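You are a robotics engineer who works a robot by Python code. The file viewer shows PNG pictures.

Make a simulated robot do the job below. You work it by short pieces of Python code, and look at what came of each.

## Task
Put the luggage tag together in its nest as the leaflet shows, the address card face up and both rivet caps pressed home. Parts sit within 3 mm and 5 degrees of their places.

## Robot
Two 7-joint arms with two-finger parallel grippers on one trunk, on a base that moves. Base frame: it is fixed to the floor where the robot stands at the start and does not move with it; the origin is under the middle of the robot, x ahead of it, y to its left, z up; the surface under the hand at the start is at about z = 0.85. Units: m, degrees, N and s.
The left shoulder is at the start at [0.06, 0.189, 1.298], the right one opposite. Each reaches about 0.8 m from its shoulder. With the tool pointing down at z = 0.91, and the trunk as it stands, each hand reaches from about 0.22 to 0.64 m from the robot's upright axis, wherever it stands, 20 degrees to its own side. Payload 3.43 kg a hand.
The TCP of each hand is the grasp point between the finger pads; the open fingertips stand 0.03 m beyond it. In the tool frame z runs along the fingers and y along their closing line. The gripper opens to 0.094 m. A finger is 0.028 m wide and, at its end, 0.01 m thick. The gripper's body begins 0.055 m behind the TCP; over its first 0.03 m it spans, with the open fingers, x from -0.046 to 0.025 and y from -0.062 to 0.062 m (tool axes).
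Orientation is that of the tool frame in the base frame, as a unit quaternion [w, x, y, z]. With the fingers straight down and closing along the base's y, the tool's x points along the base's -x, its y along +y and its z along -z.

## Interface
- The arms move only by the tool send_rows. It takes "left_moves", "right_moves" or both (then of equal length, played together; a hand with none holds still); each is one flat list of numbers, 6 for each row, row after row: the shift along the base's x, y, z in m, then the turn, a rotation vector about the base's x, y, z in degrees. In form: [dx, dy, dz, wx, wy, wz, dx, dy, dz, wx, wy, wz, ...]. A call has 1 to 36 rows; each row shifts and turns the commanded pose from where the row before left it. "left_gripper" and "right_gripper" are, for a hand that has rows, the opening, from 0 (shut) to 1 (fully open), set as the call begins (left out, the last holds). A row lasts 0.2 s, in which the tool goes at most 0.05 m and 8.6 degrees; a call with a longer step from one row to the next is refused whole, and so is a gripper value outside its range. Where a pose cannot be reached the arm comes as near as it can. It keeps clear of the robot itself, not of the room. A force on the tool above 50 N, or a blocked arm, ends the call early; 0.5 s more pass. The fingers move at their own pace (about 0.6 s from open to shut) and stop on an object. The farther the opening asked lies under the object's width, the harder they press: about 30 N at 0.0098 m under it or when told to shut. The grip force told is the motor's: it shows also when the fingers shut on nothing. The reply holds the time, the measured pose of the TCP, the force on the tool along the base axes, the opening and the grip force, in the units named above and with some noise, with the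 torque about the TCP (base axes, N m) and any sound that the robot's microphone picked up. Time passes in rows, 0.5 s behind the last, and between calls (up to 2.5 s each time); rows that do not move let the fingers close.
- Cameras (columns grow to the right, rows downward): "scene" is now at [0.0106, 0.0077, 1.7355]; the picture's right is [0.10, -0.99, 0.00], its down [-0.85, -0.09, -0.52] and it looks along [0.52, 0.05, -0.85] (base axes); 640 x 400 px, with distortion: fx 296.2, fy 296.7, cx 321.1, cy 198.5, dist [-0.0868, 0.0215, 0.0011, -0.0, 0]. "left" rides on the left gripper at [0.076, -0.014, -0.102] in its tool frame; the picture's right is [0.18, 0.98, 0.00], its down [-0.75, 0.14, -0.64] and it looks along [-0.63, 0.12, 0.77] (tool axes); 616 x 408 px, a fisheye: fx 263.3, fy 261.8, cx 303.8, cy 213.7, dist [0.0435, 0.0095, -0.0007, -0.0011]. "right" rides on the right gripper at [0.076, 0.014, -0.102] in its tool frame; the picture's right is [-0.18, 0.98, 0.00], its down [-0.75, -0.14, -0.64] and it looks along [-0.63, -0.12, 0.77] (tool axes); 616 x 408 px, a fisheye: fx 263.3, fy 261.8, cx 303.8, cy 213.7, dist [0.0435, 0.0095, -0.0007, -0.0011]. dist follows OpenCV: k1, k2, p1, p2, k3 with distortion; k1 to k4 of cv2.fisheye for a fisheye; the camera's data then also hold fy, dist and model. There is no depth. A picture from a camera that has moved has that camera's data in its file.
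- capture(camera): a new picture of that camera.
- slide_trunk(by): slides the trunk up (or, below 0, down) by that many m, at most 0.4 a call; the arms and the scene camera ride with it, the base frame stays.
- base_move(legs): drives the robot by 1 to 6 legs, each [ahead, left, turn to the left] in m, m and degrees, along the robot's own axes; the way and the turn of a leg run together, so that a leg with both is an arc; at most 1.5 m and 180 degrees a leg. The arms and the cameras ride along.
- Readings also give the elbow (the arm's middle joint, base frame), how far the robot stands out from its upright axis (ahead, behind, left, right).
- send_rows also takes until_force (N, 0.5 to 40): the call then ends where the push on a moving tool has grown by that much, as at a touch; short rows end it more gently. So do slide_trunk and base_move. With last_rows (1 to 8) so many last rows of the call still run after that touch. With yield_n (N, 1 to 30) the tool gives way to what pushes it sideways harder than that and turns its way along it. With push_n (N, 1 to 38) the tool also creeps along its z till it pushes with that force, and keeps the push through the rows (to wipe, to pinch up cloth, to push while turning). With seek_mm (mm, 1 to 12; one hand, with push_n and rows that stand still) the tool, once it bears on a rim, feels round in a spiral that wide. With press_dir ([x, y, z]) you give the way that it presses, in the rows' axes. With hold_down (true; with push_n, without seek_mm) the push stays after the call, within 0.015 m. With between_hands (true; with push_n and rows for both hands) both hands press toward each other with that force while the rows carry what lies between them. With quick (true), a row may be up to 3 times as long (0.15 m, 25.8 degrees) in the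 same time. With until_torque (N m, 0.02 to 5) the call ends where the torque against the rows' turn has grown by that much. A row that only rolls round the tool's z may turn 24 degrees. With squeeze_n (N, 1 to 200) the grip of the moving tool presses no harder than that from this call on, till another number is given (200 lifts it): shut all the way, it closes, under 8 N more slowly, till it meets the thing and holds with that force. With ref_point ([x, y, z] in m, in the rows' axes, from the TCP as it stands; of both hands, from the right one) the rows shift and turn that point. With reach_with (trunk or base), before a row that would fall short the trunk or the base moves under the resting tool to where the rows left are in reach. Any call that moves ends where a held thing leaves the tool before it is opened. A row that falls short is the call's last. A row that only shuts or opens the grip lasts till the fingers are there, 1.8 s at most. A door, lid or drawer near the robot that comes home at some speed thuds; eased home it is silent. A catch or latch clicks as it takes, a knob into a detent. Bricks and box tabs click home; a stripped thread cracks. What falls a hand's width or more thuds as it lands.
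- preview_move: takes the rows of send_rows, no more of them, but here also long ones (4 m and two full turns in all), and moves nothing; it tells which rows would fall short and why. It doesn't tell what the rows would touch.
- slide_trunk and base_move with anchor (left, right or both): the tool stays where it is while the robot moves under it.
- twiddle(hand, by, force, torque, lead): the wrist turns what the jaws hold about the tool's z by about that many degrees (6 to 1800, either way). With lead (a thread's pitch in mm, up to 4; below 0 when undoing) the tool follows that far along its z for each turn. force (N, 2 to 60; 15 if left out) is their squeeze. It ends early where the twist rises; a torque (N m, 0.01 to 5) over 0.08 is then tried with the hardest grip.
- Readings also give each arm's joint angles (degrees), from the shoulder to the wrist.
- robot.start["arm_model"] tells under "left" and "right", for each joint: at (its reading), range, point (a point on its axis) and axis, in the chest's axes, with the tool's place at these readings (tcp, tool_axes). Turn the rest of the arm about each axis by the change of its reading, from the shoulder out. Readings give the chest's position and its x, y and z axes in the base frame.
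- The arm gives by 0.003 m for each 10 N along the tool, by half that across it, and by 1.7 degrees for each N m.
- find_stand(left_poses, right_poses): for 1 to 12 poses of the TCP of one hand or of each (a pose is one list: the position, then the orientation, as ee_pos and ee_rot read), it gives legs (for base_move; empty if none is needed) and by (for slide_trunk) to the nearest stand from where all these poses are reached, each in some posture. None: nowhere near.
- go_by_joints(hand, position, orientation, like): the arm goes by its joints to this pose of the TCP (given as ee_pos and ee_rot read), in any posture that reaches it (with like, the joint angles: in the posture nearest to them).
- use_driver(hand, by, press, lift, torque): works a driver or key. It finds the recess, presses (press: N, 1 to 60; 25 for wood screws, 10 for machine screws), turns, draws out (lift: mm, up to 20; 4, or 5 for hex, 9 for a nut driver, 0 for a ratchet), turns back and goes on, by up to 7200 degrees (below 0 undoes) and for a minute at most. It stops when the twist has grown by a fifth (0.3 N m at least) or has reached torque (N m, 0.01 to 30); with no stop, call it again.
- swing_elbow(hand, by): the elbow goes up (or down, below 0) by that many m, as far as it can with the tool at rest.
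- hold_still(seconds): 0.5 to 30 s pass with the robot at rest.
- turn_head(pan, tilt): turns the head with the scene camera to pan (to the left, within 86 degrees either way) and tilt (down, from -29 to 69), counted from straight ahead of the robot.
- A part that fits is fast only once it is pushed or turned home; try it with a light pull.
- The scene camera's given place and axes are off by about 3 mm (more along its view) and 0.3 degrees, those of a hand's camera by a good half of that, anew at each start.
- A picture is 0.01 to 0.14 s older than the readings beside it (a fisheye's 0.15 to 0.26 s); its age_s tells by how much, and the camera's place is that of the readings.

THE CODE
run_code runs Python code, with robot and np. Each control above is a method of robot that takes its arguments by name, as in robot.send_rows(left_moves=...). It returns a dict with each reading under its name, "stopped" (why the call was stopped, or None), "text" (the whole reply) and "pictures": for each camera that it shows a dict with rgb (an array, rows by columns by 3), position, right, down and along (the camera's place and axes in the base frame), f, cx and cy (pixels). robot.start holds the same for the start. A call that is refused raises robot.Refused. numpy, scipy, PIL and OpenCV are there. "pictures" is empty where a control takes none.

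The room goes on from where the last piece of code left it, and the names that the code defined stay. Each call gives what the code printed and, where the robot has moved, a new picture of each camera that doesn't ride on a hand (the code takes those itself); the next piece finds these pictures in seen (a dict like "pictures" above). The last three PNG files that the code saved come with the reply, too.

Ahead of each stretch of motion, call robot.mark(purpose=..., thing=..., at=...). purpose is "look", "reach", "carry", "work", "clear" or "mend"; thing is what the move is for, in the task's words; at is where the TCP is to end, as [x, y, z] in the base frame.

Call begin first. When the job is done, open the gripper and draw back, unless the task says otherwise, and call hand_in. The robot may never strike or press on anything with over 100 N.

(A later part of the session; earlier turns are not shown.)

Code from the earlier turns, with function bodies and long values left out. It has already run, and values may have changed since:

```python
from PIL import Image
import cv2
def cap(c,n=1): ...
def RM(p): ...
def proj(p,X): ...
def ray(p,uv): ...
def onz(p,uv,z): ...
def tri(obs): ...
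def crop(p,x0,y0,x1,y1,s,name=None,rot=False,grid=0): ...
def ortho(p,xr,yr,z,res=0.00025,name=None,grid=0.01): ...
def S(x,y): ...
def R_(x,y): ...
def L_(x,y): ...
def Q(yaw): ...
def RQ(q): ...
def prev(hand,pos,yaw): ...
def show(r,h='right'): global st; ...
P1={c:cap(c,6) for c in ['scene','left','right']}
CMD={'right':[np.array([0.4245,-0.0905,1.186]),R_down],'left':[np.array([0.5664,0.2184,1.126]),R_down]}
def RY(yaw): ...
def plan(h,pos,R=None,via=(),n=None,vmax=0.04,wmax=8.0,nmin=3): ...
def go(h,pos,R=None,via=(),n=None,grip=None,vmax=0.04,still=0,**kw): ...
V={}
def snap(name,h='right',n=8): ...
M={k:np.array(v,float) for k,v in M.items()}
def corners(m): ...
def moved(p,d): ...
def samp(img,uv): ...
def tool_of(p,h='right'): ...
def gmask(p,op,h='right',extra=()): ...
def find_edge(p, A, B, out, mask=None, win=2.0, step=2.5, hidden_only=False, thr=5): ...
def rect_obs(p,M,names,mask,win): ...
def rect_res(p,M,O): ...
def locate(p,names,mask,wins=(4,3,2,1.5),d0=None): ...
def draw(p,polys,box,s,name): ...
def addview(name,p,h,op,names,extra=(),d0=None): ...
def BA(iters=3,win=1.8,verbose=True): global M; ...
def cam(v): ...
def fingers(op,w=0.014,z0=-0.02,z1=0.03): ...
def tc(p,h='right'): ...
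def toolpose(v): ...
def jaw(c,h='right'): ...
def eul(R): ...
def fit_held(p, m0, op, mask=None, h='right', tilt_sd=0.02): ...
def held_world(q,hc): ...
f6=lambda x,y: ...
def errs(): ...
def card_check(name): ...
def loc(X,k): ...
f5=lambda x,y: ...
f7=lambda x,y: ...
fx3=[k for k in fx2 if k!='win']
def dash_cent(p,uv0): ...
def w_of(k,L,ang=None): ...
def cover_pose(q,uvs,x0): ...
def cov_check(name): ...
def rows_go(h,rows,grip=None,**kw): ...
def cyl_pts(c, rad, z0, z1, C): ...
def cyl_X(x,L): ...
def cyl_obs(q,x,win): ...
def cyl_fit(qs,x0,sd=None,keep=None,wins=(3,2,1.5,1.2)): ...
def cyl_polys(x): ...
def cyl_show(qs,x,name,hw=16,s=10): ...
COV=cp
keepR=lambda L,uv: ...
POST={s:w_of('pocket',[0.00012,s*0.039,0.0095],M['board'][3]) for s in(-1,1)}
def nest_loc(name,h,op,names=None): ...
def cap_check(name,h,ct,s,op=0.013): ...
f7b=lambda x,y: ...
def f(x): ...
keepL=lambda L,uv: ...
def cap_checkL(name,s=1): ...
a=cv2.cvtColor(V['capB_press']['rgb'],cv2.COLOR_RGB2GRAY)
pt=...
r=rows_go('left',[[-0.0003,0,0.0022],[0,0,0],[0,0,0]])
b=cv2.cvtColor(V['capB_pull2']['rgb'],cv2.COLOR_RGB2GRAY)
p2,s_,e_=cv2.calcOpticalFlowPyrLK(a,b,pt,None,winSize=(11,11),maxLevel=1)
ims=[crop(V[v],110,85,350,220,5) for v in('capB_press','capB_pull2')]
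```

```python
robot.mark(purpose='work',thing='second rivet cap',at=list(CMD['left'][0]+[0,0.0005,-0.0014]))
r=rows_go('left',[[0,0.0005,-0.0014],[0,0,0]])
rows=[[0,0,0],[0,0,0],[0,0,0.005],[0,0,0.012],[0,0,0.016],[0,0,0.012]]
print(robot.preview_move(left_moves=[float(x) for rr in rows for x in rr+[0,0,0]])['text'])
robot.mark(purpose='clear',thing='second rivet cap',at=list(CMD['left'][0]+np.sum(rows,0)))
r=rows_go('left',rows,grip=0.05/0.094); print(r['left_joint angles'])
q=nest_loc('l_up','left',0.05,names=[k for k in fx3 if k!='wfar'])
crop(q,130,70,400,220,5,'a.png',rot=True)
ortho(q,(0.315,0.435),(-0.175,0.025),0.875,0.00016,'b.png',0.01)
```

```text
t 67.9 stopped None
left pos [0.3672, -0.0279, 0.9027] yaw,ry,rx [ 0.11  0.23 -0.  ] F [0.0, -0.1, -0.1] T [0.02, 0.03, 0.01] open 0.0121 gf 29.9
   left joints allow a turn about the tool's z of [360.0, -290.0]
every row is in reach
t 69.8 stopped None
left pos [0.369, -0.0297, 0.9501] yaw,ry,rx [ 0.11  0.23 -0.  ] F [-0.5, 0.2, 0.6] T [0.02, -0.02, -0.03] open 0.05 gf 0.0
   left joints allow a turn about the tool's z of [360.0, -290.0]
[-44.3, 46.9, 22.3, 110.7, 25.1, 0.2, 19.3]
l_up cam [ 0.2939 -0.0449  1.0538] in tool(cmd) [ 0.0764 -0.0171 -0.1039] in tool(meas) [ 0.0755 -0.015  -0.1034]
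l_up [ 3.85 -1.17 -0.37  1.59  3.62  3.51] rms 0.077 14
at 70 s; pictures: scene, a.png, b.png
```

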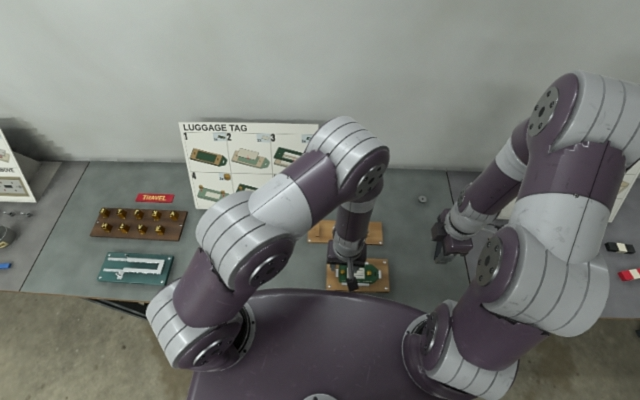

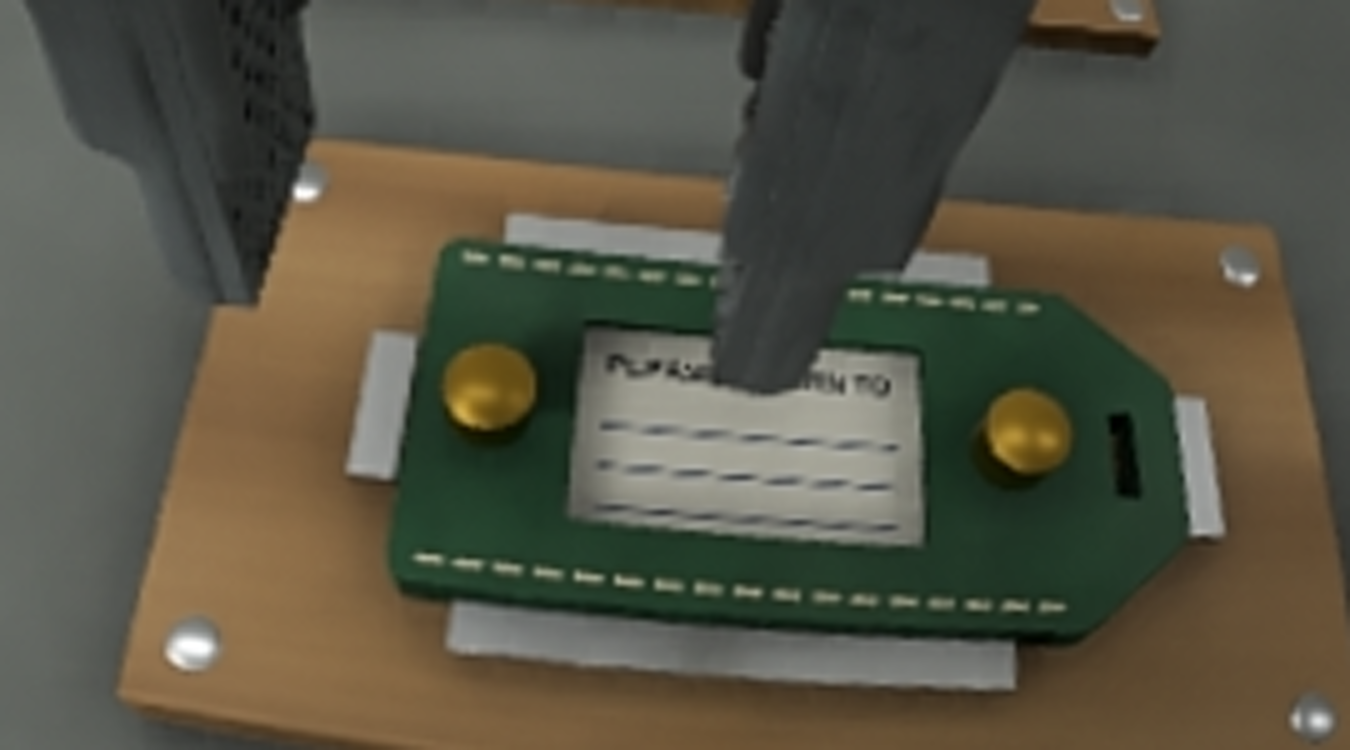

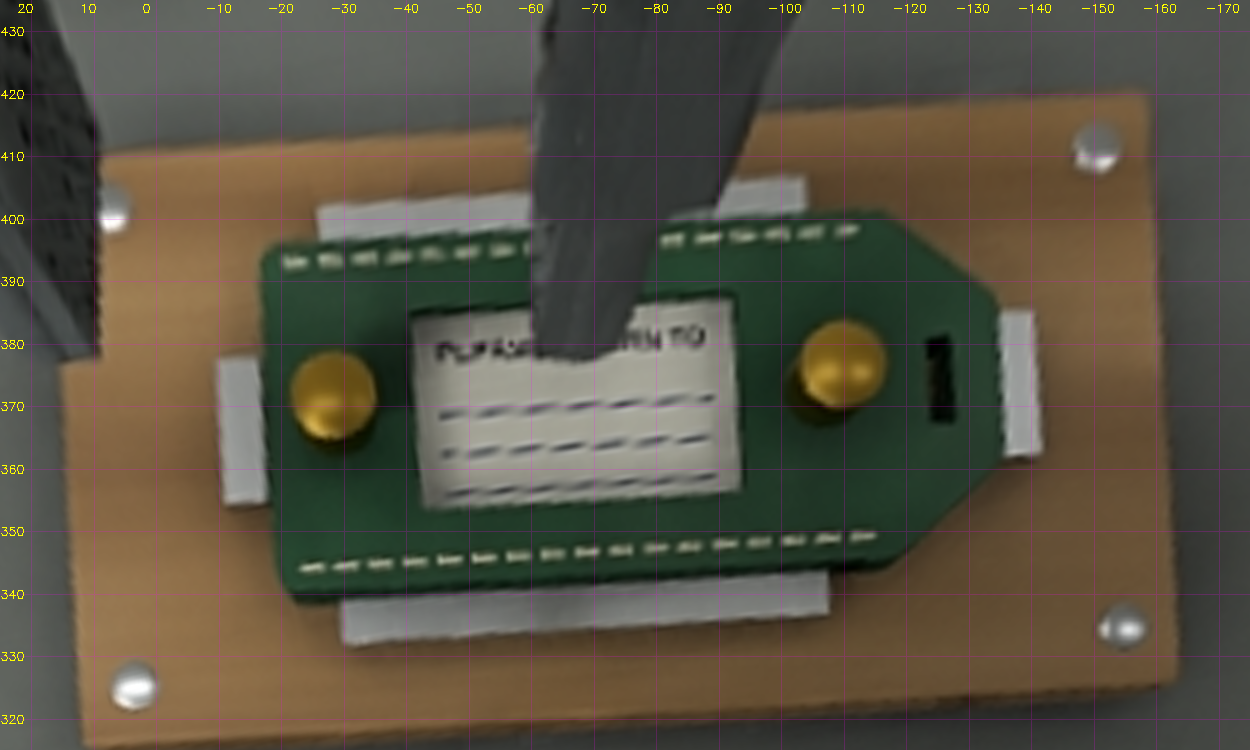

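```python
c0=CMD['left'][0].copy(); parkL=np.array([0.42,0.18,1.06])
rows,c,path=plan('left',parkL,via=[c0+[0,0.02,0.07]],n=11)
pv=robot.preview_move(left_moves=[float(x) for x in rows.ravel()])['text']; print(pv); assert 'every row' in pv
robot.mark(purpose='clear',thing='luggage tag',at=list(parkL))
r=go('left',parkL,via=[c0+[0,0.02,0.07]],n=11,grip=1.0)
qr=nest_loc('r_end','right',0.05); ql=cam('l_up')
for s in(-1,1):
    xx=cyl_fit([ql,qr],np.r_[POST[s][:2],COV[0][2],0.008,0.0064],sd=[.01,.01,.01,.0003,.0002]); print('cap',s,'base over cover',(xx[2]-COV[0][2])*1000,'xy off',(xx[:2]-POST[s][:2])*1000)
Se=cap('scene',6)
Image.fromarray(np.vstack([crop(P1['scene'],0,110,640,310,2),crop(Se,0,110,640,310,2)])).save('a.png')
crop(qr,280,150,380,260,9,'b.png',rot=True)
crop(cap('left',6),0,0,616,408,2,'c.png',rot=True)
```

```text
every row is in reach
t 72.4 stopped None
left pos [0.4177, 0.1777, 1.0588] yaw,ry,rx [0.11 0.34 0.11] F [-0.2, 0.9, -0.1] T [-0.02, -0.02, 0.0] open 0.0941 gf 0.0
   left joints allow a turn about the tool's z of [170.0, -170.0]
r_end cam [ 0.3897 -0.3371  1.1628] in tool(cmd) [ 0.0763  0.0151 -0.1028] in tool(meas) [ 0.0758  0.0151 -0.1032]
r_end [ 1.21  1.52  1.1   1.25 -2.72  2.  ] rms 0.063 6
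cyl [ 372.94 -106.72  875.43    7.66    6.48] [0.06 0.05 0.16 0.18 0.04] rms 0.28
cap -1 base over cover 0.5141520738886074 xy off [-0.6172 -0.6679]
cyl [368.09 -28.91 883.1    0.31   6.49] [0.07 0.05 0.18 0.19 0.04] rms 0.66
cap 1 base over cover 8.188216175233576 xy off [-0.7598 -0.4166]
at 72 s; pictures: scene, a.png, b.png, c.png
```

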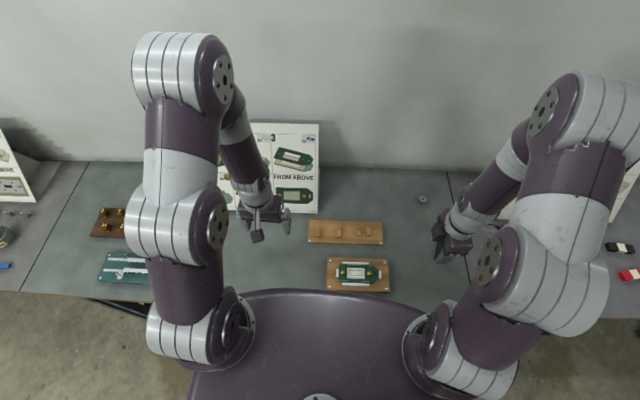

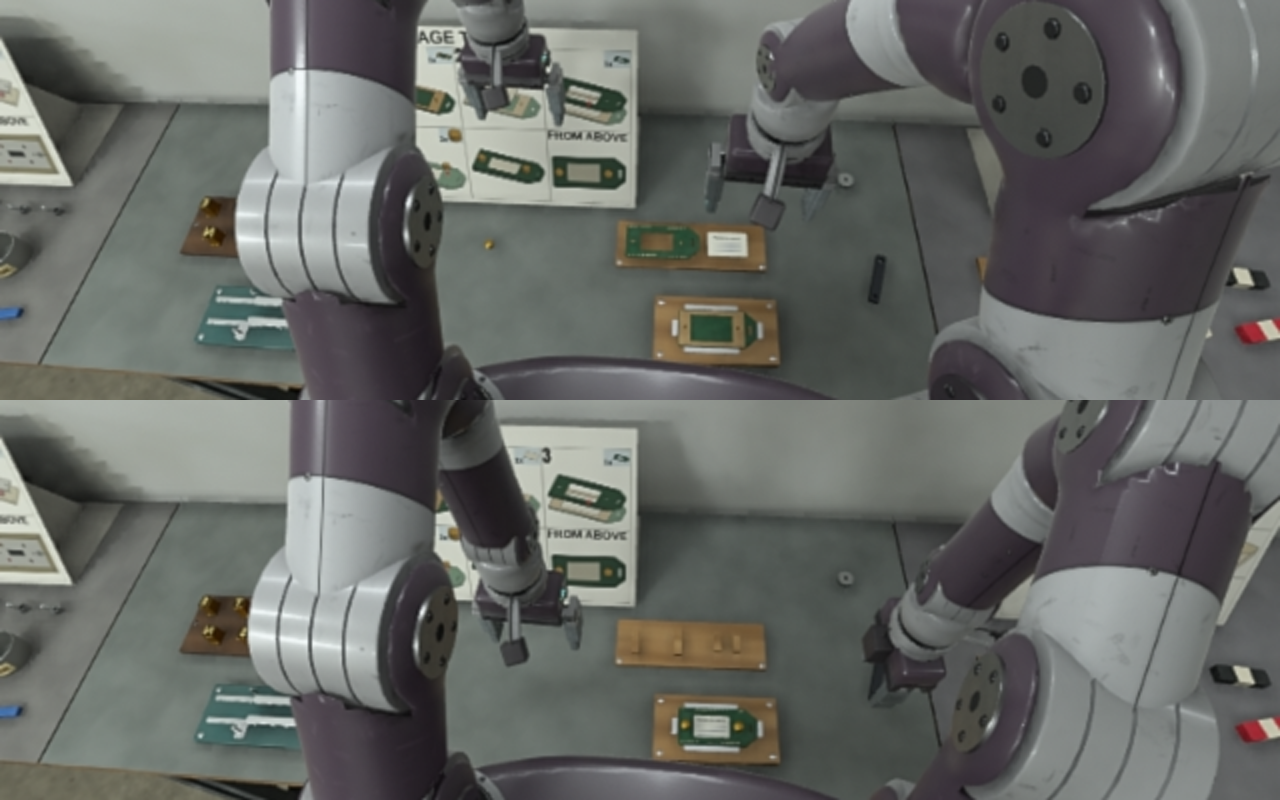

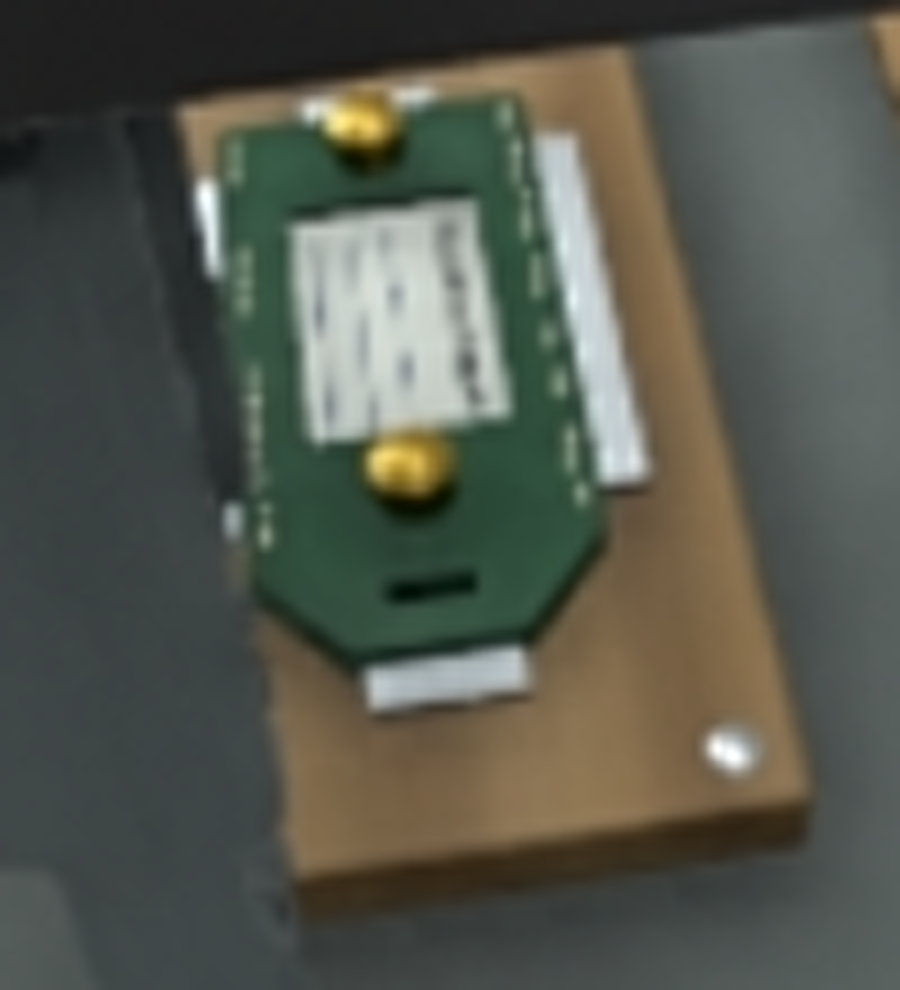

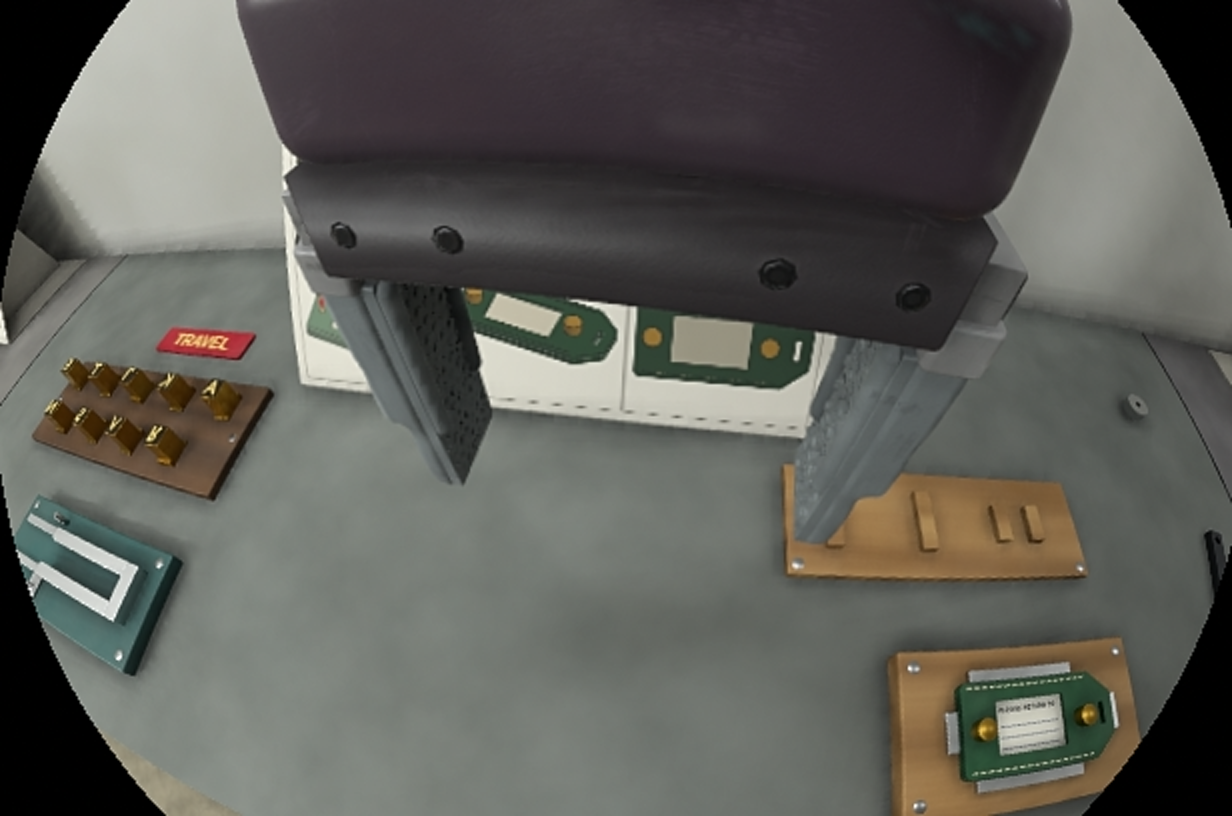

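```python
qe=nest_loc('l_end','left',0.094,names=[k for k in fx3 if k!='wR'])
xs=[]
for s in(-1,1):
    xx=cyl_fit([ql,qr,qe],np.r_[POST[s][:2]-0.0005,COV[0][2],0.008,0.0065],sd=[.01,.01,.01,.00001,.0002],keep=lambda L,uv:L[:,1]==1,wins=(1.5,1.2,1.2)); xs.append(xx)
    print('cap',s,'top over cover',(xx[2]+xx[3]-COV[0][2])*1000,'xy off',(xx[:2]-POST[s][:2])*1000)
d=xs[1][:2]-xs[0][:2]; print('spacing',np.linalg.norm(d)*1000,'angle to nest',np.degrees(np.arctan2(-d[0],d[1]))-M['board'][3])
```

```text
l_end cam [0.3431 0.163  1.1607] in tool(cmd) [ 0.0769 -0.017  -0.1007] in tool(meas) [ 0.0752 -0.0143 -0.1015]
l_end [ 3.68  0.63 -3.75  0.31 -2.31  1.88] rms 0.087 17
cyl [ 373.   -106.8   874.98    8.      6.55] [0.07 0.06 0.1  0.01 0.04] rms 0.24
cap -1 top over cover 8.069888146130966 xy off [-0.5595 -0.7513]
cyl [368.19 -28.92 875.27   8.     6.55] [0.06 0.05 0.11 0.01 0.04] rms 0.17
cap 1 top over cover 8.352986514176486 xy off [-0.659  -0.4234]
spacing 78.03386117386218 angle to nest 0.07167516406275798
at 72 s; pictures: none, as the robot has not moved
```

Request:
hand_in()

```text
Handed in.
```

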